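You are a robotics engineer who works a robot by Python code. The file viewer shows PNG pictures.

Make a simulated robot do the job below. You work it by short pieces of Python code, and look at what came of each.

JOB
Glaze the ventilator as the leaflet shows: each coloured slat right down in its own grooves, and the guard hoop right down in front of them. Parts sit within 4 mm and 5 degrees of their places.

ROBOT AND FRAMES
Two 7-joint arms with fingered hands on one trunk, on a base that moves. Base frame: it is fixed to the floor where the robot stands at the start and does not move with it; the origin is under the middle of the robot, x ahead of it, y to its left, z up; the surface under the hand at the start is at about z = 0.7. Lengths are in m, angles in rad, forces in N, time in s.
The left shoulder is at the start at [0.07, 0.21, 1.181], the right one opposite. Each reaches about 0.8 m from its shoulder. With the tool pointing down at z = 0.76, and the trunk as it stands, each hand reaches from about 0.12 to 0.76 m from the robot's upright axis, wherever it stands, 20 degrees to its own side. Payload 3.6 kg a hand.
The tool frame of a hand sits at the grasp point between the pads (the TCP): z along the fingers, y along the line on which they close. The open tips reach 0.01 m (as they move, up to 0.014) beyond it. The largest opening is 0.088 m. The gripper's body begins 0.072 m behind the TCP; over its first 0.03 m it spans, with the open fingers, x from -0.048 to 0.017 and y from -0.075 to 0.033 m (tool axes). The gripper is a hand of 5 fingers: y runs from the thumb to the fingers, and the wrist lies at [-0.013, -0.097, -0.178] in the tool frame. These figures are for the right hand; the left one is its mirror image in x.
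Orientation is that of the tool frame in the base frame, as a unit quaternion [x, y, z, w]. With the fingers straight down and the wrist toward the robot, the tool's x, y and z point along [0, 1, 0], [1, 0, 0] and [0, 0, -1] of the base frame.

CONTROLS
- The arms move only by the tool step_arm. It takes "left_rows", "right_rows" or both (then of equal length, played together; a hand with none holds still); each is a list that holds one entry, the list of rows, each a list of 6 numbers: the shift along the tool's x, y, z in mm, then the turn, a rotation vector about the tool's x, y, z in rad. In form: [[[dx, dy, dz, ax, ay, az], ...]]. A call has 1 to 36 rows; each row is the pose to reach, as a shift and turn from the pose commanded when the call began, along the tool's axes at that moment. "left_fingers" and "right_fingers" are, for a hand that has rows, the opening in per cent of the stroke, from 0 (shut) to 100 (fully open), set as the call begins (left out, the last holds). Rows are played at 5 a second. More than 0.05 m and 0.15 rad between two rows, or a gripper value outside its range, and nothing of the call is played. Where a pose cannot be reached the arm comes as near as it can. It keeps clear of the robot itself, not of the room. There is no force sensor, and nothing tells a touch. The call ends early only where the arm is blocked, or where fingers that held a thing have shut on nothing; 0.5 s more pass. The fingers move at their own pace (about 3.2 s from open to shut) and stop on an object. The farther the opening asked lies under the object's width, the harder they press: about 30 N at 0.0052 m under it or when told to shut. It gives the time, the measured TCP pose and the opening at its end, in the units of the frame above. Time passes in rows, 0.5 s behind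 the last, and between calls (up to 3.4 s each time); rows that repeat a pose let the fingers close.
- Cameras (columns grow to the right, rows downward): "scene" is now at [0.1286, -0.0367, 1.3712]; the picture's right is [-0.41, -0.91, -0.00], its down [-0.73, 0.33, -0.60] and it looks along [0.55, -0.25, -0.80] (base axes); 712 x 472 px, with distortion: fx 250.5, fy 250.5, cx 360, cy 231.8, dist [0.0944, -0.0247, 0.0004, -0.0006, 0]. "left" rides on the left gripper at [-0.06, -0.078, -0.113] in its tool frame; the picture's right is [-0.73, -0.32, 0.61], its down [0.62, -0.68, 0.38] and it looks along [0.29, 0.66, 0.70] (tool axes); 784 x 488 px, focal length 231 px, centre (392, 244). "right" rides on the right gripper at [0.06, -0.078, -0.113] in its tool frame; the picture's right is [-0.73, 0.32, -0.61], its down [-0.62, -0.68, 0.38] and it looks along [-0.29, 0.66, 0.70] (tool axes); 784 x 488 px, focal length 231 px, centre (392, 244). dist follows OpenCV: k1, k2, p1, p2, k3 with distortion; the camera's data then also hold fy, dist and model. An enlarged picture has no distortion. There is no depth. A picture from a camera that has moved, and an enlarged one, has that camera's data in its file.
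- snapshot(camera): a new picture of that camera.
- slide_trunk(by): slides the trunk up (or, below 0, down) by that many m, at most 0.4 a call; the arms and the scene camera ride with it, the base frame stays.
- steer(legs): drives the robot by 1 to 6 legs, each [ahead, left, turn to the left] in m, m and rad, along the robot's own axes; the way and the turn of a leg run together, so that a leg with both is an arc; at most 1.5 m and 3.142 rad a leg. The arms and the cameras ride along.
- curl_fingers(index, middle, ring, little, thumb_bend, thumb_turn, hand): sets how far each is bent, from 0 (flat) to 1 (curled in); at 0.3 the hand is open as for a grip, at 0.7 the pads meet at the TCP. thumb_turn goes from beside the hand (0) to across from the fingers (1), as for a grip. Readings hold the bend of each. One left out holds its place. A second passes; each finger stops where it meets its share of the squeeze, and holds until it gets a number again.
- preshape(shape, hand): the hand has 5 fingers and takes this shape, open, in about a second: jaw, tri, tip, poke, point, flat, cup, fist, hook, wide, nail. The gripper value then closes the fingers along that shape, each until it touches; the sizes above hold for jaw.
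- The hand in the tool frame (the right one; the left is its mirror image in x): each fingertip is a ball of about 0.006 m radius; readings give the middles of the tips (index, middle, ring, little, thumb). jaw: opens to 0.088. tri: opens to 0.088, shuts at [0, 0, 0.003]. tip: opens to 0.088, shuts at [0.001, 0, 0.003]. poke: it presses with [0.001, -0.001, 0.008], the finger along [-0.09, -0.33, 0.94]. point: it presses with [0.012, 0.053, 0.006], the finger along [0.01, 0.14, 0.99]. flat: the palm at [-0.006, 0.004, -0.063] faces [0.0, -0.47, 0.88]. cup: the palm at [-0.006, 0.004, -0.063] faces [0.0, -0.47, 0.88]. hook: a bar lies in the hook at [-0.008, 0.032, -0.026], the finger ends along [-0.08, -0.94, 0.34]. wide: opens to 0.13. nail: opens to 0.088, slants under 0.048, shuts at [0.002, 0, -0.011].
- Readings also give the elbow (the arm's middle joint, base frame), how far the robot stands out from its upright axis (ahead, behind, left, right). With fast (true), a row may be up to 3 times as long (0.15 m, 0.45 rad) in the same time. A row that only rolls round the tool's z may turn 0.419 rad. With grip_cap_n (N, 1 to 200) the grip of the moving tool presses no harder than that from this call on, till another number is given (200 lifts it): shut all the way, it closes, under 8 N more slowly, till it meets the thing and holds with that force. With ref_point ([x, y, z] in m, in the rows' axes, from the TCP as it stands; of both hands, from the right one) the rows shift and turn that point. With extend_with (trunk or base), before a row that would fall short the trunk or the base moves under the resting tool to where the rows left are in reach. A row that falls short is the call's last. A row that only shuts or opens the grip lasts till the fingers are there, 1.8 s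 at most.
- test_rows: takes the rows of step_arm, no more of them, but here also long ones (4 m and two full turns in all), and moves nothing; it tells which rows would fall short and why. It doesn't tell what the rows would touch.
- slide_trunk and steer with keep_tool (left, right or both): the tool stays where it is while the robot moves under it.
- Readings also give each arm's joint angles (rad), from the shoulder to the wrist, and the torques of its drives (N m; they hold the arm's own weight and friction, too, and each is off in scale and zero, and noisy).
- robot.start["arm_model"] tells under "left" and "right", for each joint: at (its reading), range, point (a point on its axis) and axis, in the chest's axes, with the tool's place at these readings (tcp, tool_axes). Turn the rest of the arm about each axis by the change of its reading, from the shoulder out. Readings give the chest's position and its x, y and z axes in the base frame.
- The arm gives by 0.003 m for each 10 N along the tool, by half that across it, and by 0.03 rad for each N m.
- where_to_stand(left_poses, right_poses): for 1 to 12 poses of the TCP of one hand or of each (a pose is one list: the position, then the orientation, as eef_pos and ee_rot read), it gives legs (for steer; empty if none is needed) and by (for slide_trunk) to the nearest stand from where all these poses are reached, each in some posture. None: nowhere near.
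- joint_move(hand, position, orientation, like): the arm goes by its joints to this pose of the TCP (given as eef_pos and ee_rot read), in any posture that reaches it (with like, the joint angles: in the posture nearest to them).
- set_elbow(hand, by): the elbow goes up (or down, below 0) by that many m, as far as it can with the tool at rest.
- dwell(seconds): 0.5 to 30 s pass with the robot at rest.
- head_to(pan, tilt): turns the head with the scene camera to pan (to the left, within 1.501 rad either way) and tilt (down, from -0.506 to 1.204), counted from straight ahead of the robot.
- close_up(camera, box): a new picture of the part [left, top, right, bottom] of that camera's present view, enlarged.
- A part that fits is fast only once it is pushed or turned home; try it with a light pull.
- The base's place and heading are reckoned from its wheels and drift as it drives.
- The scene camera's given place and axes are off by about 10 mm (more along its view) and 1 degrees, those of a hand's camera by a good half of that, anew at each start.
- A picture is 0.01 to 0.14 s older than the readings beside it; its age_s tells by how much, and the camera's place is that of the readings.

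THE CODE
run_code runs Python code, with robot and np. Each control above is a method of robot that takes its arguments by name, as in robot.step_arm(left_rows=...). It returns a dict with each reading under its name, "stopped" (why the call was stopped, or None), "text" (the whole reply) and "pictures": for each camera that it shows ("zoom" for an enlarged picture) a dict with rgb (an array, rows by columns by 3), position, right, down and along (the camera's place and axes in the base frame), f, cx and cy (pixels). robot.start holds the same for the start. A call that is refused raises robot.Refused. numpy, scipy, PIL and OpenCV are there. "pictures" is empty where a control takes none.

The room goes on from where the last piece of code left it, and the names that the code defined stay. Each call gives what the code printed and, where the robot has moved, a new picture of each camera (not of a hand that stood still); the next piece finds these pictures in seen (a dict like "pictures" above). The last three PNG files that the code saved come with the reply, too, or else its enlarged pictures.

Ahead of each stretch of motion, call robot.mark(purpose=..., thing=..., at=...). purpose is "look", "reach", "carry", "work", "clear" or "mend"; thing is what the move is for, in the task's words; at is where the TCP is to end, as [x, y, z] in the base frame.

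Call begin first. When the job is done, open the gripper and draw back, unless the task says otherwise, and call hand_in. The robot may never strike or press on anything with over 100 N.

Request:
begin()

```text
The code runs in /workdir/runs/start0.
time: 0.0
left_eef_pos: [0.5653, -0.0541, 1.1627]
left_ee_rot: [0.707, 0.707, 0.0, -0.001]
left_gripper_width: 0.0877
left_shape: jaw
left_bend: [0.3, 0.3, 0.3, 0.3, 0.3, 0.97]
left_fingertips: [[-0.0054, 0.0488, 0.0018], [0.0089, 0.0503, 0.0025], [0.0243, 0.0496, -0.0008], [0.036, 0.048, -0.0156], [-0.0005, -0.05, 0.0013]]
left_joint angles: [2.03, 0.145, -1.674, 1.396, 1.408, -1.41, 1.274]
left_joint torques: [13.33, 2.19, 5.32, -2.51, -0.41, 0.24, 0.12]
left_elbow: [0.3472, 0.2279, 1.3142]
right_eef_pos: [0.343, -0.4794, 1.1037]
right_ee_rot: [0.707, 0.707, -0.001, -0.001]
right_gripper_width: 0.0878
right_shape: jaw
right_bend: [0.3, 0.3, 0.3, 0.3, 0.3, 0.97]
right_fingertips: [[0.0041, 0.0488, 0.002], [-0.0086, 0.0504, 0.003], [-0.0231, 0.0499, -0.0008], [-0.0362, 0.0476, -0.0159], [-0.0001, -0.0494, 0.0015]]
right_joint angles: [-1.15, 1.176, 1.648, 2.114, 1.578, -1.412, 0.15]
right_joint torques: [1.53, 4.85, 5.5, -0.49, -0.07, 0.49, 0.05]
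right_elbow: [-0.0146, -0.5047, 1.1451]
trunk travel left (down, up): [-0.717, 0.223]
robot x, y, heading: [-0.0017, 0.0016, 0.001]
stands out: [0.63, 0.267, 0.287, 0.567]
chest position: [0.002, -0.0021, 1.1796]
chest axes: [[1.0, 0.0, -0.002], [0.0, 1.0, 0.0018], [0.002, -0.0018, 1.0]]
head pan, tilt: [-0.424, 0.925]
at 0 s; pictures: scene, right, left
```

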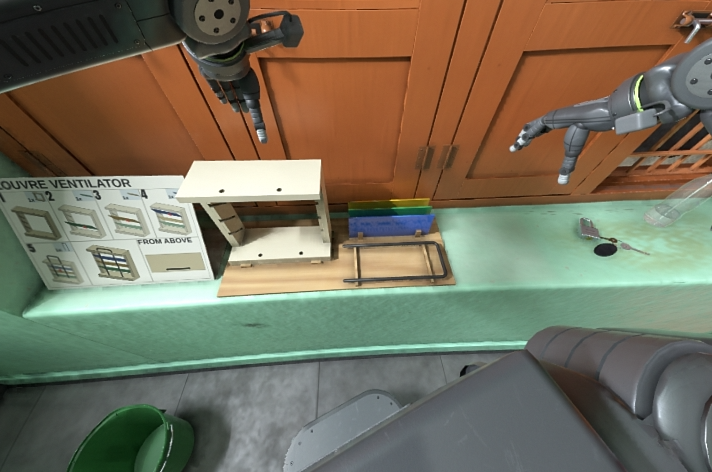

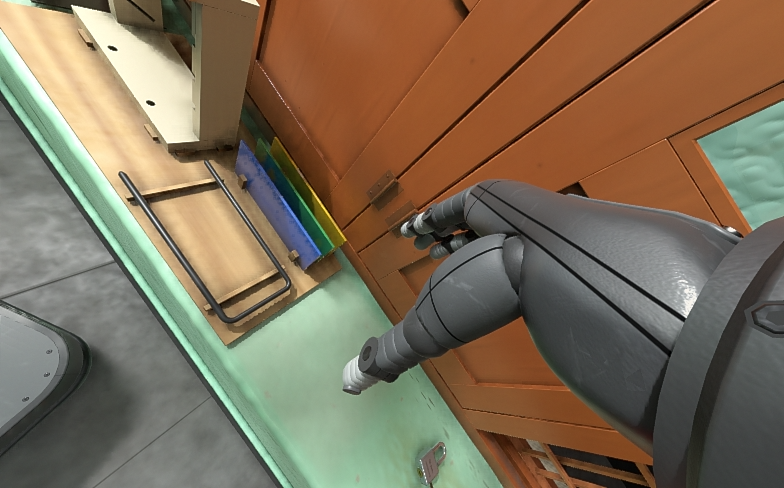

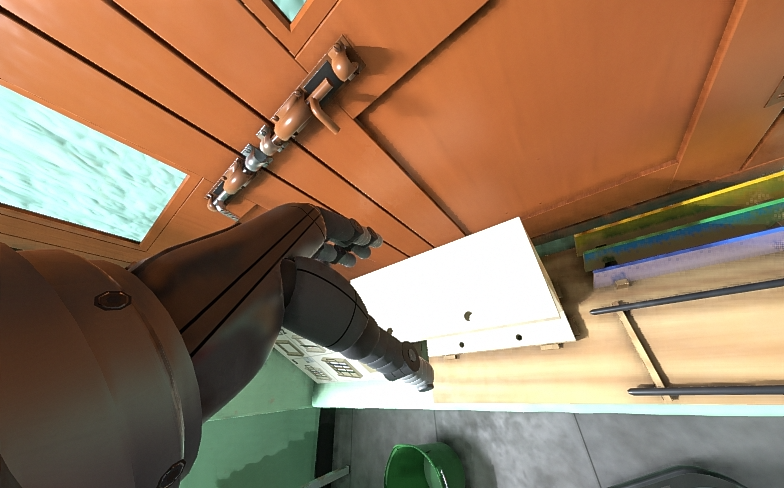

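```python
from PIL import Image
import json
print(robot.start.keys())
print(robot.start['arm_model'])
for k,v in robot.start['pictures'].items():
    print(k,{a:b for a,b in v.items() if a!='rgb'})
r=robot.close_up(camera='scene',box=[0,170,220,300])
Image.fromarray(r['pictures']['zoom']['rgb']).save('a.png')
print(r['text'])
r=robot.close_up(camera='scene',box=[165,145,345,285])
Image.fromarray(r['pictures']['zoom']['rgb']).save('b.png')
r=robot.close_up(camera='scene',box=[325,185,475,300])
Image.fromarray(r['pictures']['zoom']['rgb']).save('c.png')
```

```text
dict_keys(['stopped', 'text', 'time', 'left_eef_pos', 'left_ee_rot', 'left_gripper_width', 'left_shape', 'left_bend', 'left_fingertips', 'left_joint angles', 'left_joint torques', 'left_elbow', 'right_eef_pos', 'right_ee_rot', 'right_gripper_width', 'right_shape', 'right_bend', 'right_fingertips', 'right_joint angles', 'right_joint torques', 'right_elbow', 'trunk travel left (down, up)', 'robot x, y, heading', 'stands out', 'chest position', 'chest axes', 'head pan, tilt', 'pictures', 'arm_model'])
{'left': {'at': [2.02982, 0.14556, -1.67447, 1.39661, 1.40883, -1.41092, 1.27426], 'range': [[-1.15192, 2.96706], [-0.40143, 2.56563], [-2.56563, 2.56563], [0.03491, 2.51327], [-2.86234, 2.86234], [-1.41372, 1.41372], [-3.00197, 3.00197]], 'point': [[0.0676, 0.1445, 0.0], [0.0676, 0.2124, -0.0001], [0.1492, 0.2258, 0.0404], [0.3446, 0.2285, 0.1341], [0.3995, 0.1497, 0.1515], [0.4641, -0.0373, 0.1614], [0.4973, -0.0374, 0.1175]], 'axis': [[0.0, -1.0, 0.0018], [-0.4449, 0.0016, 0.8956], [-0.8861, -0.1458, -0.44], [0.4291, 0.1009, -0.8976], [-0.3262, 0.944, -0.0498], [-0.7621, -0.2938, -0.5769], [-0.604, 0.002, 0.797]], 'slides': [False, False, False, False, False, False, False], 'tcp': [0.5615, -0.0503, -0.0162], 'tool_axes':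 [[-0.0001, 1.0, -0.0026], [1.0, 0.0001, 0.0028], [0.0028, -0.0026, -1.0]]}, 'right': {'at': [-1.15017, 1.176, 1.64724, 2.11324, 1.57708, -1.41267, 0.14992], 'range': [[-1.15192, 2.96706], [-0.40143, 2.56563], [-2.56563, 2.56563], [0.03491, 2.51327], [-2.86234, 2.86234], [-1.41372, 1.41372], [-3.00197, 3.00197]], 'point': [[0.0676, -0.1402, 0.0005], [0.0676, -0.2082, 0.0007], [0.0354, -0.2931, -0.0137], [-0.0165, -0.5026, -0.0342], [0.0683, -0.5175, 0.0119], [0.2412, -0.488, 0.1038], [0.2744, -0.488, 0.06]], 'axis': [[0.0, -1.0, 0.0018], [-0.4102, 0.0016, 0.912], [-0.3508, -0.9233, -0.1561], [-0.4733, 0.031, 0.8804], [0.8731, 0.1488, 0.4642], [0.1196, -0.9885, 0.092], [0.6041, -0.0011, -0.7969]], 'slides': [False, False, False, False, False, False, False], 'tcp': [0.3386, -0.4757, -0.0737], 'tool_axes': [[-0.0006, 1.0, -0.0018], [1.0, 0.0006, 0.0029], [0.0029, -0.0018, -1.0]]}}
scene {'position': array([ 0.1286, -0.0367,  1.3712]), 'right': array([-4.110e-01, -9.117e-01, -8.000e-04]), 'down': array([-0.7295,  0.3294, -0.5995]), 'along': array([ 0.5468, -0.2458, -0.8004]), 'f': 250.5, 'cx': 360.0, 'cy': 231.8, 'fy': 250.5, 'dist': array([ 0.0944, -0.0247,  0.0004, -0.0006,  0.    ]), 'model': 'radial', 'age_s': 0.036}
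right {'position': array([ 0.2635, -0.4191,  1.2165]), 'right': array([ 0.3249, -0.7262,  0.6059]), 'down': array([-0.6809, -0.6242, -0.383 ]), 'along': array([ 0.6563, -0.2882, -0.6973]), 'f': 231.1, 'cx': 392.0, 'cy': 244.0, 'age_s': 0.046}
left {'position': array([ 0.4905, -0.1155,  1.2755]), 'right': array([-0.3236, -0.7252, -0.6078]), 'down': array([-0.6822,  0.624 , -0.3811]), 'along': array([ 0.6556,  0.2913, -0.6966]), 'f': 231.1, 'cx': 392.0, 'cy': 244.0, 'age_s': 0.026}
3.67 times; it has an f, cx and cy of its own
at 0 s; pictures: a.png, b.png, c.png
```

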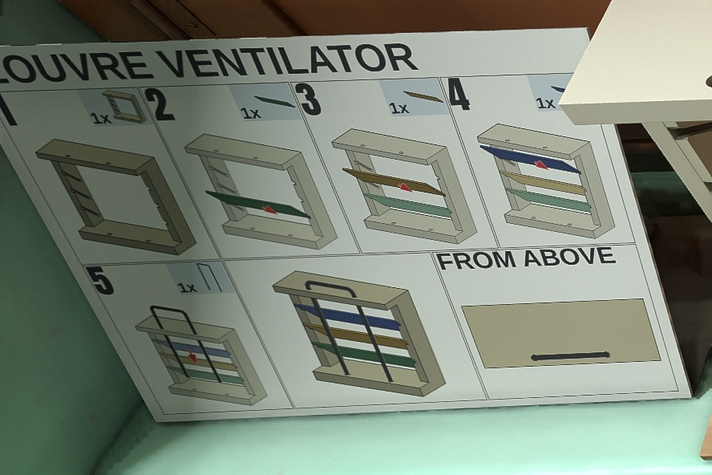

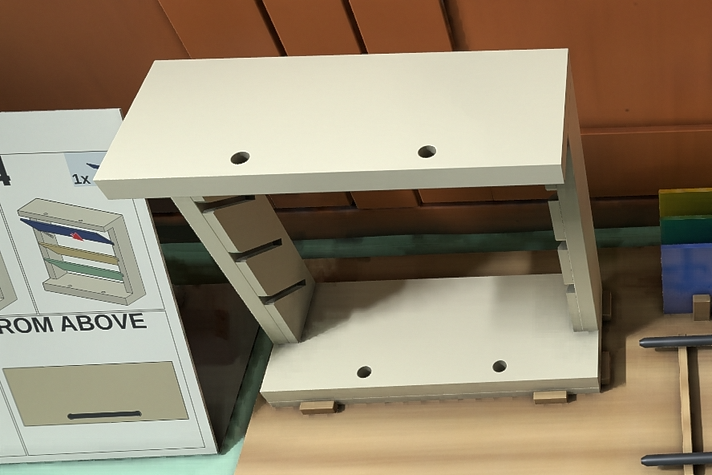

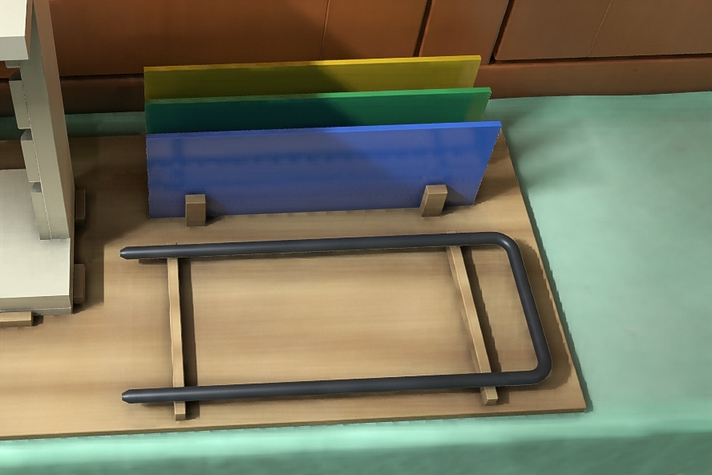

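```python
def zoom(cam,box,fn=None):
    r=robot.close_up(camera=cam,box=box)
    p=r['pictures']['zoom']
    if fn: Image.fromarray(p['rgb']).save(fn)
    return p
z1=zoom('scene',[45,185,155,245],'a.png')
z2=zoom('scene',[125,185,205,245],'b.png')
z3=zoom('scene',[30,235,150,290],'c.png')
print({a:b for a,b in z1.items() if a!='rgb'}, z1['rgb'].shape)
```

```text
{'position': array([ 0.1286, -0.0367,  1.3712]), 'right': array([-4.110e-01, -9.117e-01, -8.000e-04]), 'down': array([-0.7295,  0.3294, -0.5995]), 'along': array([ 0.5468, -0.2458, -0.8004]), 'f': 1866.6, 'cx': 2164.7, 'cy': 356.9, 'age_s': 0.036} (475, 712, 3)
at 0 s; pictures: a.png, b.png, c.png
```

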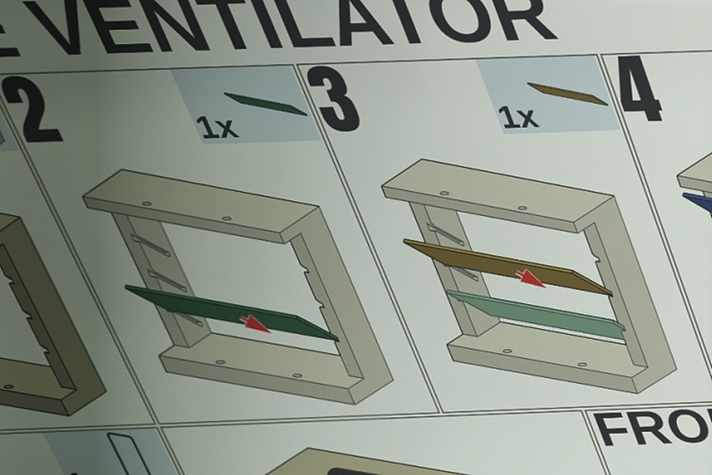

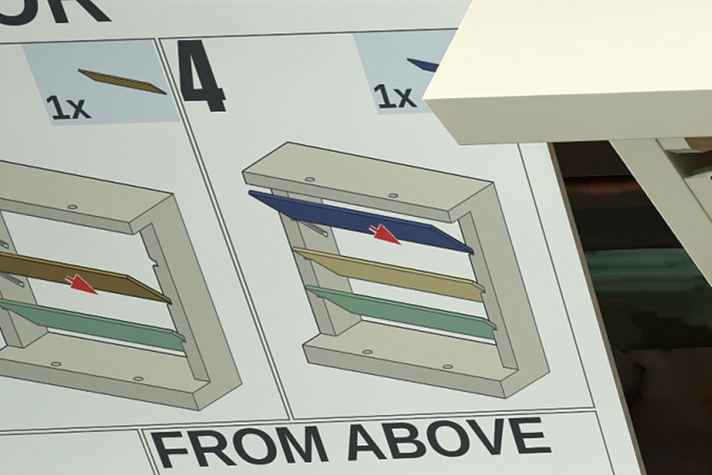

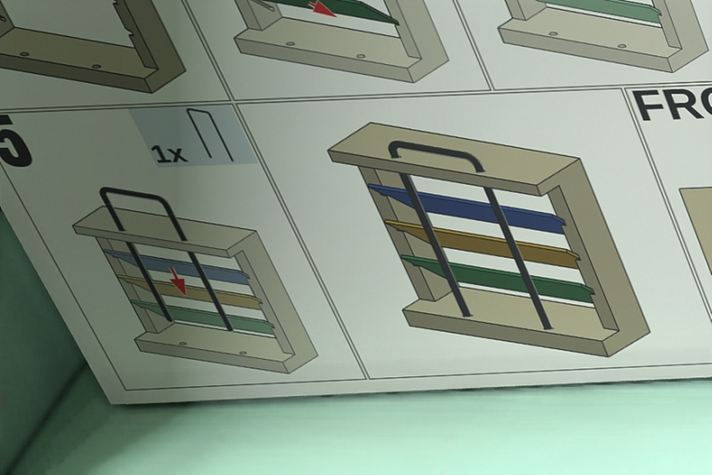

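```python
R1=zoom('right',[60,0,300,170],'a.png')
R2=zoom('right',[200,120,380,290],'b.png')
R3=zoom('right',[100,140,340,360],'c.png')
for z in (R1,R2,R3): print({a:b for a,b in z.items() if a!='rgb'}, z['rgb'].shape)
```

```text
{'position': array([ 0.2635, -0.4191,  1.2165]), 'right': array([ 0.3249, -0.7262,  0.6059]), 'down': array([-0.6809, -0.6242, -0.383 ]), 'along': array([ 0.6563, -0.2882, -0.6973]), 'f': 663.3, 'cx': 1000.6, 'cy': 700.4, 'age_s': 0.046} (488, 784, 3)
{'position': array([ 0.2635, -0.4191,  1.2165]), 'right': array([ 0.3249, -0.7262,  0.6059]), 'down': array([-0.6809, -0.6242, -0.383 ]), 'along': array([ 0.6563, -0.2882, -0.6973]), 'f': 663.3, 'cx': 684.8, 'cy': 356.0, 'age_s': 0.046} (488, 784, 3)
{'position': array([ 0.2635, -0.4191,  1.2165]), 'right': array([ 0.3249, -0.7262,  0.6059]), 'down': array([-0.6809, -0.6242, -0.383 ]), 'along': array([ 0.6563, -0.2882, -0.6973]), 'f': 512.5, 'cx': 773.5, 'cy': 230.7, 'age_s': 0.046} (488, 784, 3)
at 0 s; pictures: a.png, b.png, c.png
```

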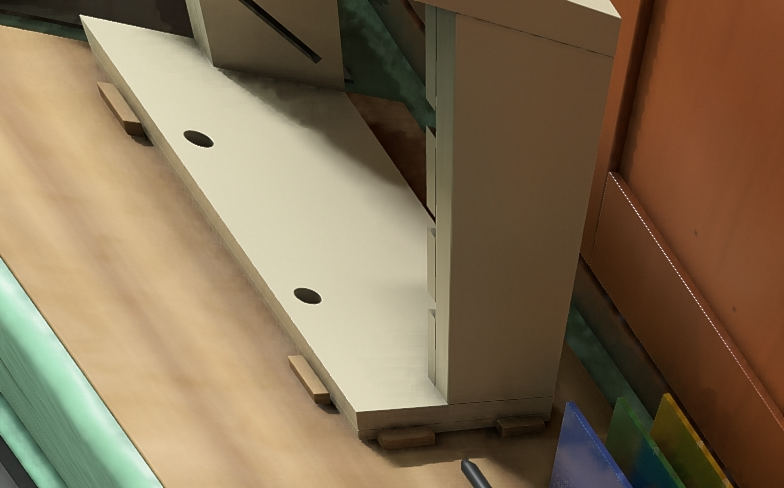

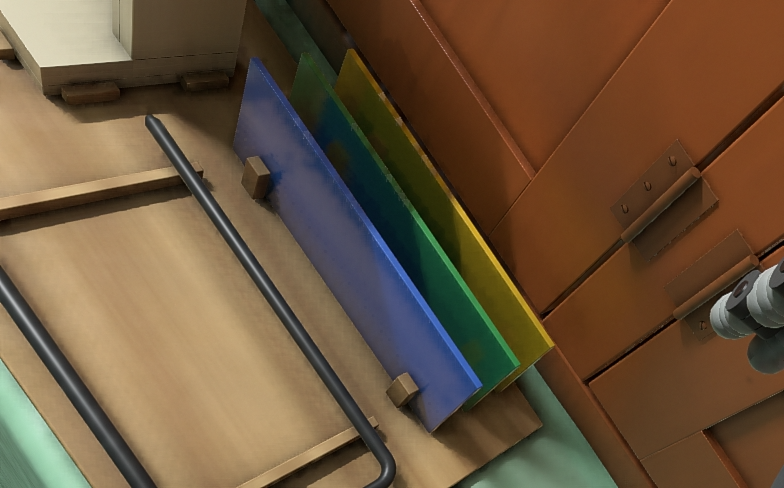

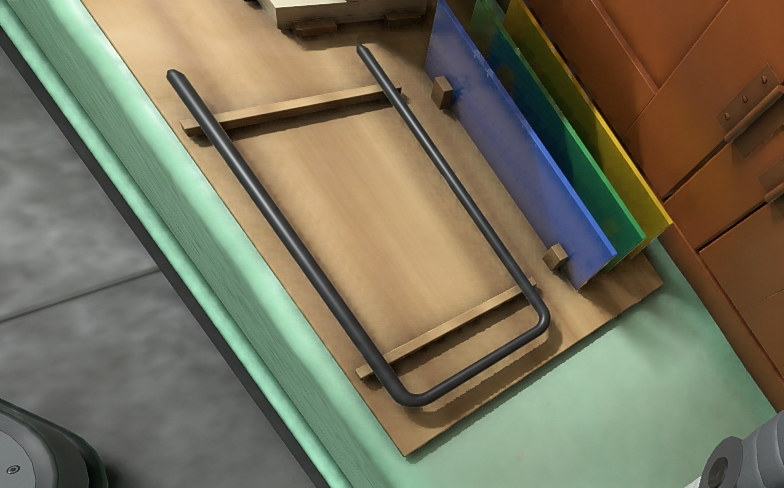

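```python
L1=zoom('left',[340,200,600,380],'a.png')
L2=zoom('left',[560,160,784,320],'b.png')
L3=zoom('left',[560,260,784,420],'c.png')
for z in (L1,L2,L3): print({a:b for a,b in z.items() if a!='rgb'}, z['rgb'].shape)
```

```text
{'position': array([ 0.4905, -0.1155,  1.2755]), 'right': array([-0.3236, -0.7252, -0.6078]), 'down': array([-0.6822,  0.624 , -0.3811]), 'along': array([ 0.6556,  0.2913, -0.6966]), 'f': 626.4, 'cx': 180.5, 'cy': 119.3, 'age_s': 0.026} (488, 784, 3)
{'position': array([ 0.4905, -0.1155,  1.2755]), 'right': array([-0.3236, -0.7252, -0.6078]), 'down': array([-0.6822,  0.624 , -0.3811]), 'along': array([ 0.6556,  0.2913, -0.6966]), 'f': 704.7, 'cx': -411.6, 'cy': 256.2, 'age_s': 0.026} (488, 784, 3)
{'position': array([ 0.4905, -0.1155,  1.2755]), 'right': array([-0.3236, -0.7252, -0.6078]), 'down': array([-0.6822,  0.624 , -0.3811]), 'along': array([ 0.6556,  0.2913, -0.6966]), 'f': 704.7, 'cx': -411.6, 'cy': -48.8, 'age_s': 0.026} (488, 784, 3)
at 0 s; pictures: a.png, b.png, c.png
```

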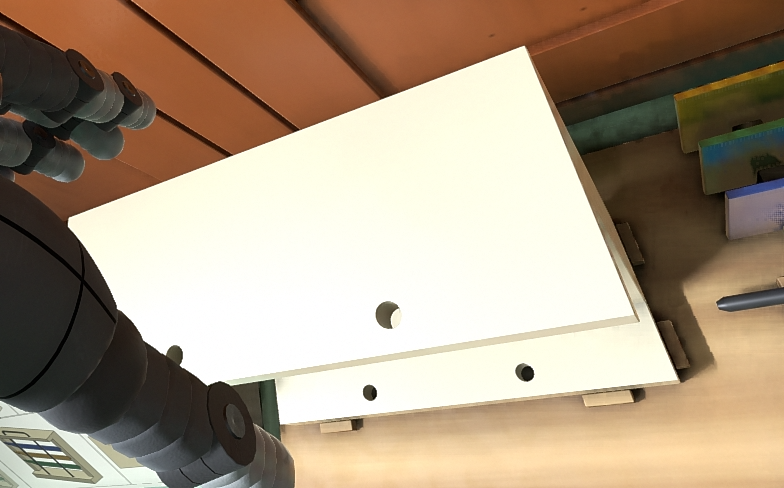

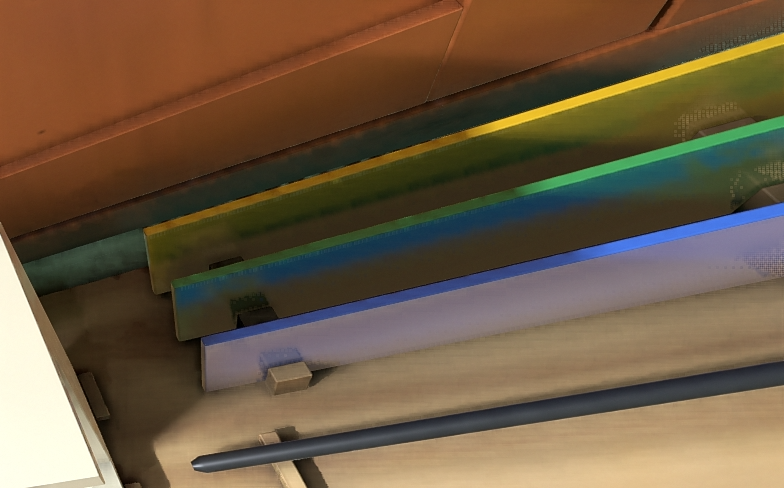

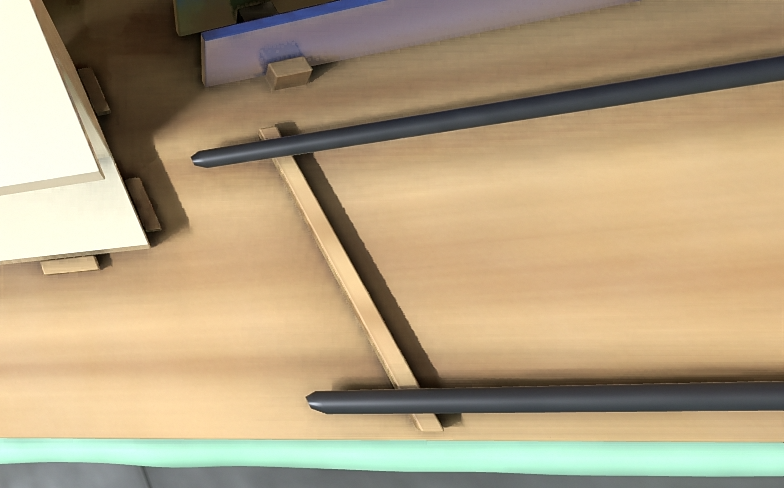

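```python
S1=zoom('scene',[165,145,345,285])
S2=zoom('scene',[325,185,475,300])
S3=zoom('scene',[175,190,275,270],'a.png')
S4=zoom('scene',[260,190,350,270],'b.png')
S5=zoom('scene',[200,255,470,320],'c.png')
for z in (S1,S2,S3,S4,S5): print({a:b for a,b in z.items() if a in('f','cx','cy')}, z['rgb'].shape)
def ray(p,u,v):
    x=(u-p['cx'])/p['f']; y=(v-p['cy'])/p.get('fy',p['f'])
    if 'dist' in p and p.get('dist') is not None:
        import cv2
        K=np.array([[p['f'],0,p['cx']],[0,p['fy'],p['cy']],[0,0,1.]])
        x,y=cv2.undistortPoints(np.array([[[u,v]]],float),K,np.array(p['dist']))[0,0]
    d=p['right']*x+p['down']*y+p['along']
    return np.array(p['position']),d/np.linalg.norm(d)
def tri(obs):
    A=np.zeros((3,3));b=np.zeros(3)
    rs=[ray(*o) for o in obs]
    for o,d in rs:
        M=np.eye(3)-np.outer(d,d);A+=M;b+=M@o
    X=np.linalg.solve(A,b)
    return X,[float(np.linalg.norm(np.cross(X-o,d))) for o,d in rs]
def onz(p,u,v,z):
    o,d=ray(p,u,v); return o+d*(z-o[2])/d[2]
np.set_printoptions(precision=4,suppress=True,linewidth=160)
pts={
'top_BR':[(S1,568,48),(L1,525,46),(R1,620,17)],
'top_BL':[(S1,155,60),(L1,69,217)],
'top_FR':[(S1,562,165),(L1,635,316)],
'top_hR':[(S1,427,151.5),(L1,388.5,315)],
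'bot_hR':[(S1,500,366),(L1,524.5,372),(R1,307.5,296)],
'bot_hL':[(S1,364,372),(L1,370,393),(R1,198,138.5)],
'bot_FR':[(S1,598,377),(L1,678,380),(R1,357,412)],
'bot_FL':[(S1,260,391),(L1,280,423),(R1,80,15)],
'blue_TL':[(S2,146,136),(L2,203,345),(R2,252,59)],
'blue_TR':[(S2,501,125),(R2,478,391)],
'green_TR':[(S2,490,91),(R2,514,369)],
'yel_TR':[(S2,480,59),(R2,549,348)],
'green_TL':[(S2,146,101),(L2,173,287),(R2,301,54)],
'yel_TL':[(S2,144,70),(L2,145,235),(R2,348,50)],
'blue_BR':[(S2,475,204),(R2,431,433)],
'blue_BL':[(S2,149,218),(L2,206,392),(R2,233,145)],
'tip_far':[(S2,120,253),(L3,192,159),(R3,359,46)],
'tip_near':[(S2,122,397),(L3,307,401),(R3,170,71)],
'board_FR':[(S2,585,408),(R3,405,455)],
}
for k,o in pts.items():
    X,e=tri(o);print(k,X,np.round(np.array(e)*1000,1))
```

```text
{'f': 856.3, 'cx': 699.8, 'cy': 293.6} (475, 712, 3)
{'f': 1041.6, 'cx': 193.5, 'cy': 193.5} (475, 712, 3)
{'f': 1504.4, 'cx': 1140.9, 'cy': 247.9} (475, 712, 3)
{'f': 1489.9, 'cx': 678.6, 'cy': 247.8} (475, 712, 3)
{'f': 678.2, 'cx': 418.9, 'cy': 89.0} (475, 712, 3)
top_BR [ 0.6462 -0.1639  0.992 ] [14.4  5.  10.5]
top_BL [0.7695 0.1212 0.9715] [5.3 5.3]
top_FR [ 0.542  -0.1234  0.9645] [1.7 1.7]
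top_hR [ 0.5923 -0.0416  0.965 ] [1. 1.]
bot_hR [ 0.5829 -0.0432  0.7233] [10.1  5.3  8.6]
bot_hL [0.6252 0.0694 0.7255] [10.1  4.2  9.2]
bot_FR [ 0.5363 -0.1203  0.7218] [9.9 5.8 8.2]
bot_FL [0.6422 0.1567 0.7264] [9.9 3.8 9. ]
blue_TL [ 0.5974 -0.2096  0.7934] [10.5  5.3  8. ]
blue_TR [ 0.5144 -0.4665  0.7642] [7.1 7.1]
green_TR [ 0.5471 -0.4782  0.766 ] [7.6 7.6]
yel_TR [ 0.5807 -0.4907  0.7676] [9.3 9.3]
green_TL [ 0.6291 -0.2223  0.7944] [11.   5.4  8.1]
yel_TL [ 0.6622 -0.2347  0.793 ] [12.5  5.3  9.5]
blue_BR [ 0.5128 -0.4667  0.6633] [7.4 7.4]
blue_BL [ 0.5967 -0.2088  0.694 ] [12.   6.6  9.6]
tip_far [ 0.5637 -0.1708  0.7094] [10.5  7.1  7.9]
tip_near [ 0.4482 -0.1264  0.7108] [8.4 7.5 6.4]
board_FR [ 0.3156 -0.4362  0.6616] [1.1 1.1]
at 0 s; pictures: a.png, b.png, c.png
```

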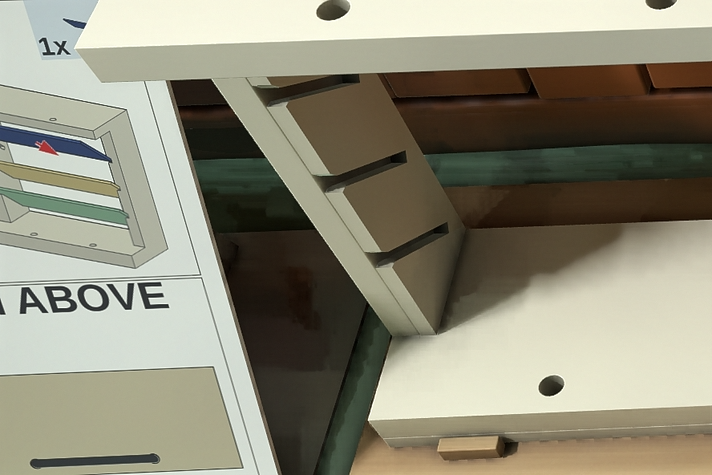

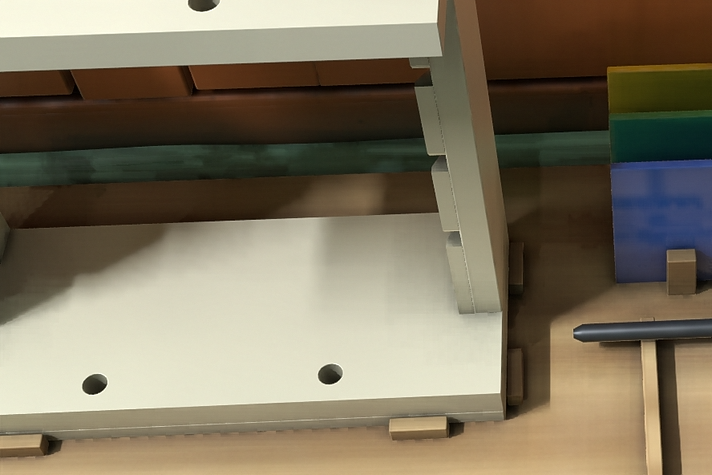

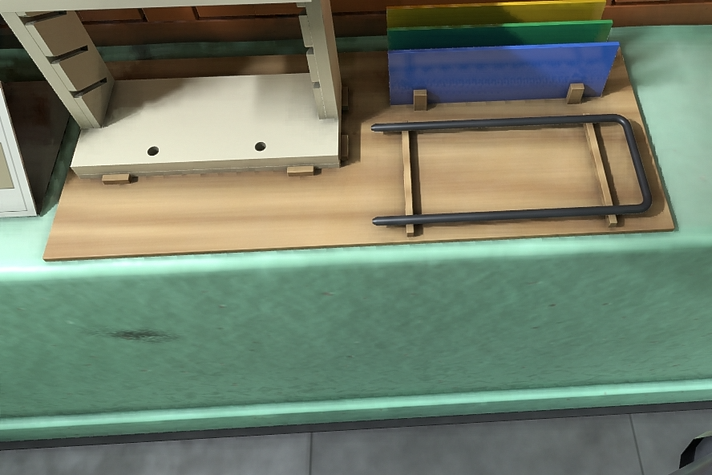

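```python
SH_R=zoom('scene',[495,95,645,195],'a.png')
SH_L=zoom('scene',[180,50,310,150],'b.png')
RH=zoom('right',[320,180,540,410],'c.png')
for z in (SH_R,SH_L,RH): print({a:b for a,b in z.items() if a in('f','cx','cy')}, z['rgb'].shape)
from scipy.spatial.transform import Rotation as Rot
def proj(p,X):
    d=np.array(X)-p['position']
    return np.array([p['cx']+p['f']*(d@p['right'])/(d@p['along']),p['cy']+p['f']*(d@p['down'])/(d@p['along'])])
st=robot.start
for h,ps in (('right',[SH_R,RH]),('left',[SH_L,L1])):
    Rm=Rot.from_quat(st[h+'_ee_rot']).as_matrix()
    T=np.array(st[h+'_fingertips'])@Rm.T+st[h+'_eef_pos']
    for p in ps: print(h,[np.round(proj(p,t),1).tolist() for t in T])
```

```text
{'f': 1227.6, 'cx': -612.0, 'cy': 642.9} (475, 712, 3)
{'f': 1235.4, 'cx': 898.2, 'cy': 860.6} (475, 712, 3)
{'f': 490.2, 'cx': 311.4, 'cy': 135.8} (488, 784, 3)
right [[154.5, 183.9], [175.1, 176.2], [209.5, 159.0], [261.6, 117.4], [384.0, 331.6]]
right [[346.3, 113.4], [369.4, 133.1], [402.2, 153.9], [455.5, 165.5], [246.2, 391.6]]
left [[396.2, 198.4], [355.1, 206.5], [307.0, 206.4], [255.0, 170.3], [439.6, 338.2]]
left [[141.9, 99.3], [107.4, 127.8], [64.1, 157.7], [-1.4, 169.0], [275.0, 475.7]]
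at 0 s; pictures: a.png, b.png, c.png
```

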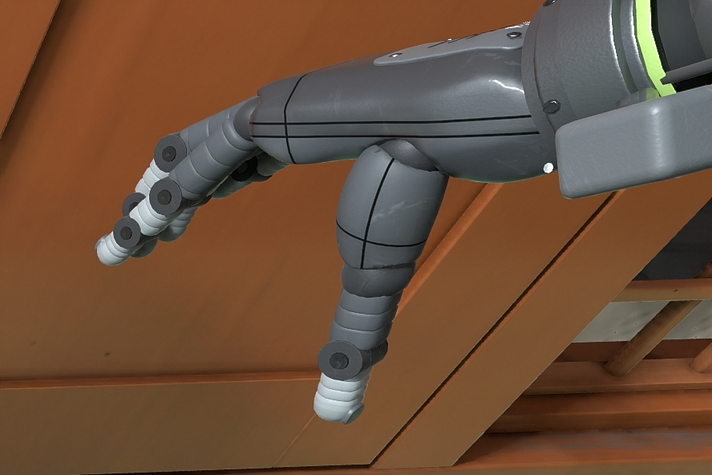

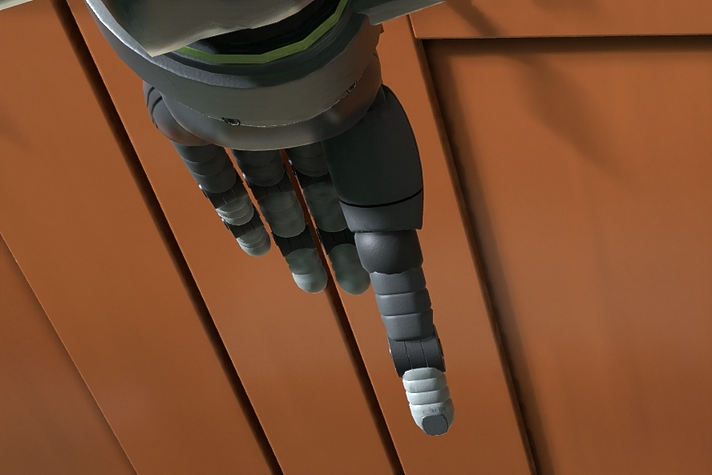

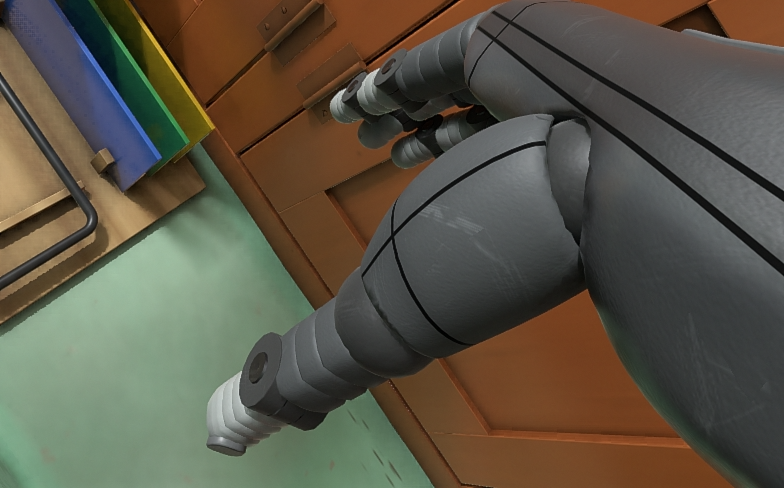

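```python
from scipy.optimize import least_squares
import cv2
for z in (S1,S2,S3,S4,S5,SH_R,SH_L,z1,z2,z3): z['cam']='scene'
for z in (R1,R2,R3,RH): z['cam']='right'
for z in (L1,L2,L3): z['cam']='left'
def zoom(cam,box,fn=None):
    r=robot.close_up(camera=cam,box=[int(b) for b in box])
    p=r['pictures']['zoom']; p['cam']=cam
    if fn: Image.fromarray(p['rgb']).save(fn)
    return p
LH=zoom('left',[300,210,460,410],'a.png')
P0=dict(ox=0.589,oy=0.018,z0=0.70,yaw=-0.365,W=0.296,D=0.12,t=0.02,H=0.26,hv=0.02,hs=0.12,v0=0.05,tj=0.022,
 sl=-0.35,sv=0.09,sp=0.035,SL=0.27,SW=0.10,ST=0.005,syaw=0.0,sz=0.0,
 tipl=-0.18,hov=-0.02,hoz=0.017,hyaw=0.)
for c in ('scene','right','left'):
    for i in range(6): P0[c+str(i)]=0.
SIG={'scene':[.01,.01,.02,.0175,.0175,.0175],'right':[.006,.006,.012,.01,.01,.01],'left':[.006,.006,.012,.01,.01,.01]}
def campose(p,P):
    c=p['cam'];Rn=np.stack([p['right'],p['down'],p['along']],1)
    e=np.array([P[c+str(i)] for i in range(6)])
    return p['position']+Rn@e[:3],Rn@Rot.from_rotvec(e[3:]).as_matrix()
def cproj(p,X,P):
    o,Rm=campose(p,P);d=(np.array(X)-o)@Rm
    return np.stack([p['cx']+p['f']*d[...,0]/d[...,2],p['cy']+p['f']*d[...,1]/d[...,2]],-1)
def corr(p,P):
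    o,Rm=campose(p,P);q=dict(p);q.update(position=o,right=Rm[:,0],down=Rm[:,1],along=Rm[:,2]);return q
def Rz(a): return np.array([[np.cos(a),-np.sin(a),0],[np.sin(a),np.cos(a),0],[0,0,1.]])
def w2b(x,P): return np.array(x)@Rz(P['yaw']).T+[P['ox'],P['oy'],P['z0']]
def b2w(x,P): return (np.array(x)-[P['ox'],P['oy'],P['z0']])@Rz(P['yaw'])
def model(P):
    g=P;m={}
    for s,n in((1,'L'),(-1,'R')):
        w=s*g['W']/2
        for z,zn in((g['H'],'top'),(g['H']-g['t'],'topu'),(g['t'],'bot'),(0,'botu')):
            m[zn+'_F'+n]=[0,w,z];m[zn+'_B'+n]=[g['D'],w,z];m[zn+'_h'+n]=[g['hv'],s*g['hs']/2,z]
            m[zn+'_jo'+n]=[g['v0'],w,z];m[zn+'_ji'+n]=[g['v0'],w-s*g['tj'],z];m[zn+'_jb'+n]=[g['D'],w-s*g['tj'],z]
        for i,c in enumerate(('blue','green','yel')):
            for z,zn in((g['SW'],'T'),(0,'B')):
                m[c+'_'+zn+n]=np.array([g['sv']+i*g['sp'],g['sl'],g['sz']])+Rz(g['syaw'])@[-g['ST']/2,s*g['SL']/2,z]
    m['tip_far']=[g['hov']+g['hs']/2,g['tipl'],g['hoz']];m['tip_near']=[g['hov']-g['hs']/2,g['tipl'],g['hoz']]
    return {k:w2b(v,P) for k,v in m.items()}
pts.pop('board_FR')
pts['top_BR']=[(S1,568,48),(L1,525,46)]
pts.update({'top_FL':[(S1,94,181),(S3,74,49)],'topu_FL':[(S1,109,199),(S3,101,82)],'topu_FR':[(S1,563,184),(L1,639,322),(S4,441,56)],
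'top_hL':[(S1,240,158)],'botu_FL':[(S3,385,447)],'botu_FR':[(S4,503,419),(R1,359,441)],
'bot_joL':[(S3,392,336)],'bot_jiL':[(S3,436,334),(R1,214,66)],'bot_jbL':[(S3,466,229),(R1,345,91)],
'bot_joR':[(S4,501,312),(R1,448,405)],'bot_jiR':[(S4,459,314)],'bot_BR':[(R1,553,397)],'topu_BR':[(R1,613,57)]})
pts['top_BR'].append((R1,620,17))
pts['bot_FL'].append((S3,368,423));pts['bot_FR'].append((S4,502,394));pts['bot_hL']+=[(S3,551,385.5),(S4,94.5,384)];pts['bot_hR'].append((S4,330,374))
def tips(st,h):
    Rm=Rot.from_quat(st[h+'_ee_rot']).as_matrix()
    return np.array(st[h+'_fingertips'])@Rm.T+st[h+'_eef_pos']
TR=tips(st,'right');TL=tips(st,'left')
known=[(SH_R,112,250,TR[0]),(SH_R,338,400,TR[4]),(SH_L,351,276,TL[1]),(SH_L,310,276,TL[2]),(SH_L,254,240,TL[3]),(SH_L,429,411,TL[4]),
(RH,343,107,TR[0]),(RH,374,133,TR[1]),(RH,405,153,TR[2]),(RH,233,422,TR[4]),(L1,138,108,TL[0]),(L1,102,137,TL[1]),(L1,62,160,TL[2])]
def solve(P0,free,resf):
    def f(x):
        P=dict(P0);P.update(zip(free,x));return resf(P)
    s=least_squares(f,[P0[k] for k in free],loss='soft_l1',f_scale=2,x_scale=0.01)
    P=dict(P0);P.update(zip(free,s.x))
    sd=np.sqrt(np.diag(np.linalg.pinv(s.jac.T@s.jac)))
    return P,dict(zip(free,sd)),s
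def res0(P):
    m=model(P);r=[]
    for k,o in pts.items():
        for p,u,v in o: r+=list((cproj(p,m[k],P)-[u,v])/1.5)
    for p,u,v,X in known:
        s=0.0015*p['f']/np.linalg.norm(X-p['position'])
        r+=list((cproj(p,X,P)-[u,v])/s)
    for c in SIG: r+=[P[c+str(i)]/SIG[c][i] for i in range(6)]
    return np.array(r)
free=[k for k in P0 if k not in('ST','hyaw')]
P,sd,s=solve(P0,free,res0)
for k in free: print(k,round(P[k],4),round(sd[k],4))
m=model(P)
for k,o in pts.items(): print(k,[np.round(cproj(p,m[k],P)-[u,v],1).tolist() for p,u,v in o])
print([np.round(cproj(p,X,P)-[u,v],1).tolist() for p,u,v,X in known])
print(cproj(LH,TL,P))
```

```text
ox 0.5865 0.0017
oy 0.0095 0.0009
z0 0.7183 0.0028
yaw -0.367 0.0028
W 0.2955 0.0012
D 0.1199 0.0006
t 0.0187 0.0005
H 0.2813 0.0015
hv 0.016 0.0004
hs 0.1203 0.0006
v0 0.0507 0.0005
tj 0.0222 0.0005
sl -0.3398 0.0012
sv 0.0887 0.0008
sp 0.0341 0.0004
SL 0.2623 0.0011
SW 0.0964 0.0014
syaw -0.0025 0.0031
sz -0.0057 0.0016
tipl -0.1851 0.0009
hov -0.0177 0.0006
hoz 0.0089 0.0014
scene0 0.0068 0.0019
scene1 -0.016 0.0013
scene2 -0.0118 0.001
scene3 0.006 0.0023
scene4 0.0024 0.0026
scene5 -0.0054 0.002
right0 0.0028 0.0008
right1 -0.0001 0.0011
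right2 0.0108 0.0016
right3 0.0005 0.0033
right4 -0.0121 0.0018
right5 -0.0045 0.0019
left0 0.002 0.0008
left1 -0.0026 0.0009
left2 -0.0069 0.0016
left3 0.0008 0.0027
left4 -0.0007 0.0023
left5 0.0059 0.0023
top_BR [[-0.3, 0.1], [-0.3, -0.4], [0.4, -0.3]]
top_BL [[-0.3, 0.4], [-0.1, 0.1]]
top_FR [[-1.6, -1.3], [-0.7, -1.3]]
top_hR [[-0.1, -0.4], [0.4, -0.6]]
bot_hR [[-0.1, 0.5], [0.3, 0.2], [-0.1, 0.8], [0.7, 0.6]]
bot_hL [[0.3, 0.3], [-0.2, -0.8], [0.3, 0.6], [0.4, 0.6], [0.3, 0.7]]
bot_FR [[-0.7, 0.5], [-0.6, -0.1], [-2.1, 0.6], [-1.7, -0.3]]
bot_FL [[-0.0, 1.1], [0.2, 0.7], [-1.1, -0.2], [0.1, -2.0]]
blue_TL [[-0.1, 2.5], [1.0, -0.2], [-0.9, -1.3]]
blue_TR [[0.4, 0.6], [-1.0, -1.2]]
green_TR [[0.9, 0.6], [1.8, -0.8]]
yel_TR [[1.1, 0.3], [1.6, 0.7]]
green_TL [[-1.3, 2.7], [0.5, 0.4], [1.3, -0.7]]
yel_TL [[-0.4, 0.8], [0.6, -0.1], [0.3, -0.7]]
blue_BR [[-2.1, -0.5], [-1.6, 0.2]]
blue_BL [[0.8, -1.9], [-1.6, -1.9], [0.4, 1.5]]
tip_far [[0.0, -0.3], [-0.3, 1.3], [0.7, 0.1]]
tip_near [[-0.1, -0.9], [-0.2, 1.1], [1.0, 0.2]]
top_FL [[-1.7, -1.1], [-0.5, -0.9]]
topu_FL [[-0.6, 1.3], [0.9, 1.9]]
topu_FR [[0.9, 0.2], [0.6, 0.7], [1.2, 1.4]]
top_hL [[-0.3, -0.6]]
botu_FL [[-2.0, -7.2]]
botu_FR [[0.6, -6.4], [-1.6, -8.8]]
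bot_joL [[1.1, 0.6]]
bot_jiL [[0.5, 0.8], [0.8, 1.0]]
bot_jbL [[-0.6, 1.0], [-0.4, 0.7]]
bot_joR [[1.1, 0.2], [-0.1, 0.2]]
bot_jiR [[1.2, -0.0]]
bot_BR [[0.3, -0.2]]
topu_BR [[0.2, 0.7]]
[[2.9, -1.3], [-5.7, -0.5], [1.0, -2.8], [-4.9, -2.2], [0.7, 0.7], [3.2, -1.8], [3.4, 5.7], [-3.0, 0.8], [0.9, 3.0], [-1.7, -4.5], [-0.9, 1.8], [2.1, 0.2], [0.6, 6.1]]
[[382.2794  74.4374]
 [352.5764  99.1299]
 [315.2015 125.1636]
 [258.5374 135.6226]
 [494.6238 397.892 ]]
at 0 s; pictures: a.png
```

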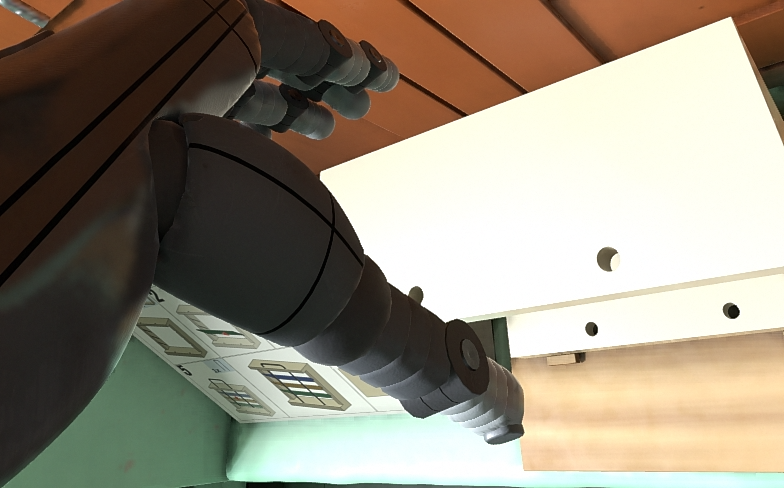

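```python
P['tb']=0.026;P['z0']-=0.006;P['H']+=0.006;P['sz']=0
def model(P):
    g=P;m={}
    for s,n in((1,'L'),(-1,'R')):
        w=s*g['W']/2
        for z,zn in((g['H'],'top'),(g['H']-g['t'],'topu'),(g['tb'],'bot'),(0,'botu')):
            m[zn+'_F'+n]=[0,w,z];m[zn+'_B'+n]=[g['D'],w,z];m[zn+'_h'+n]=[g['hv'],s*g['hs']/2,z]
            m[zn+'_jo'+n]=[g['v0'],w,z];m[zn+'_ji'+n]=[g['v0'],w-s*g['tj'],z];m[zn+'_jb'+n]=[g['D'],w-s*g['tj'],z]
        for i,c in enumerate(('blue','green','yel')):
            for z,zn in((g['SW'],'T'),(0,'B')):
                m[c+'_'+zn+n]=np.array([g['sv']+i*g['sp'],g['sl'],g['sz']])+Rz(g['syaw'])@[-g['ST']/2,s*g['SL']/2,z]
    m['tip_far']=[g['hov']+g['hs']/2,g['tipl'],g['hoz']];m['tip_near']=[g['hov']-g['hs']/2,g['tipl'],g['hoz']]
    return {k:w2b(v,P) for k,v in m.items()}
known.append((LH,495,406,TL[4]))
free=[k for k in P if k not in('ST','hyaw','sz')]
P,sd,s=solve(P,free,res0)
print({k:(round(P[k],4),round(sd[k],4)) for k in free})
print(np.abs(s.fun).max())
from PIL import ImageDraw
def crop(p,box,k,fn,marks=None,lines=None,step=20,gain=1.0):
    a=p['rgb']
    if gain!=1: a=(255*(a/255.)**(1/gain)).astype(np.uint8)
    im=Image.fromarray(a).crop(box).resize(((box[2]-box[0])*k,(box[3]-box[1])*k),Image.BICUBIC)
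    d=ImageDraw.Draw(im)
    T=lambda u,v:((u-box[0]+.5)*k,(v-box[1]+.5)*k)
    for u in range((box[0]//step+1)*step,box[2],step):
        x,_=T(u,0);d.line([(x,0),(x,8)],fill='red');d.text((x+2,8),str(u),fill='red')
    for v in range((box[1]//step+1)*step,box[3],step):
        _,y=T(0,v);d.line([(0,y),(8,y)],fill='red');d.text((10,y-4),str(v),fill='red')
        for u in range((box[0]//step+1)*step,box[2],step):
            x,_=T(u,0);d.point([(x,y),(x+1,y),(x-1,y),(x,y+1),(x,y-1)],fill='cyan')
    for mk in (marks if marks is not None else []):
        x,y=T(*mk);d.ellipse([x-3,y-3,x+3,y+3],outline='magenta')
    for ln in (lines or []):
        d.line([T(*q) for q in ln],fill='red')
    im.save(fn);return im
crop(S3,(230,60,480,290),4,'a.png',gain=1.5)
crop(R1,(180,0,360,110),5,'b.png',gain=1.5)
crop(S4,(390,40,520,330),3,'c.png',gain=1.3)
```

```text
{'ox': (np.float64(0.5873), np.float64(0.0013)), 'oy': (np.float64(0.0095), np.float64(0.0008)), 'z0': (np.float64(0.7112), np.float64(0.0025)), 'yaw': (np.float64(-0.3679), np.float64(0.0027)), 'W': (np.float64(0.2957), np.float64(0.0011)), 'D': (np.float64(0.12), np.float64(0.0006)), 't': (np.float64(0.0177), np.float64(0.0005)), 'H': (np.float64(0.2875), np.float64(0.0014)), 'hv': (np.float64(0.0159), np.float64(0.0004)), 'hs': (np.float64(0.1203), np.float64(0.0006)), 'v0': (np.float64(0.0505), np.float64(0.0005)), 'tj': (np.float64(0.0224), np.float64(0.0005)), 'sl': (np.float64(-0.34), np.float64(0.0011)), 'sv': (np.float64(0.0889), np.float64(0.0007)), 'sp': (np.float64(0.034), np.float64(0.0004)), 'SL': (np.float64(0.2626), np.float64(0.001)), 'SW': (np.float64(0.0972), np.float64(0.0011)), 'syaw': (np.float64(-0.0021), np.float64(0.003)), 'tipl': (np.float64(-0.1852), np.float64(0.0008)), 'hov': (np.float64(-0.0177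), np.float64(0.0006)), 'hoz': (np.float64(0.0154), np.float64(0.0014)), 'scene0': (np.float64(0.0059), np.float64(0.0018)), 'scene1': (np.float64(-0.0163), np.float64(0.0013)), 'scene2': (np.float64(-0.0116), np.float64(0.0009)), 'scene3': (np.float64(0.0057), np.float64(0.0022)), 'scene4': (np.float64(0.0034), np.float64(0.0026)), 'scene5': (np.float64(-0.0048), np.float64(0.0019)), 'right0': (np.float64(0.0029), np.float64(0.0008)), 'right1': (np.float64(0.0001), np.float64(0.001)), 'right2': (np.float64(0.0112), np.float64(0.0015)), 'right3': (np.float64(0.0006), np.float64(0.0032)), 'right4': (np.float64(-0.012), np.float64(0.0017)), 'right5': (np.float64(-0.0036), np.float64(0.0018)), 'left0': (np.float64(0.0021), np.float64(0.0007)), 'left1': (np.float64(-0.0029), np.float64(0.0008)), 'left2': (np.float64(-0.0061), np.float64(0.0013)), 'left3': (np.float64(0.0012), np.float64(0.0026)), 'left4': (np.float64(-0.0007), np.float64(0.0021)), 'left5': (np.float64(0.0064), np.float64(0.0023)), 'tb': (np.float64(0.0258), np.float64(0.0009))}
1.9064739758829699
at 0 s; pictures: a.png, b.png, c.png
```

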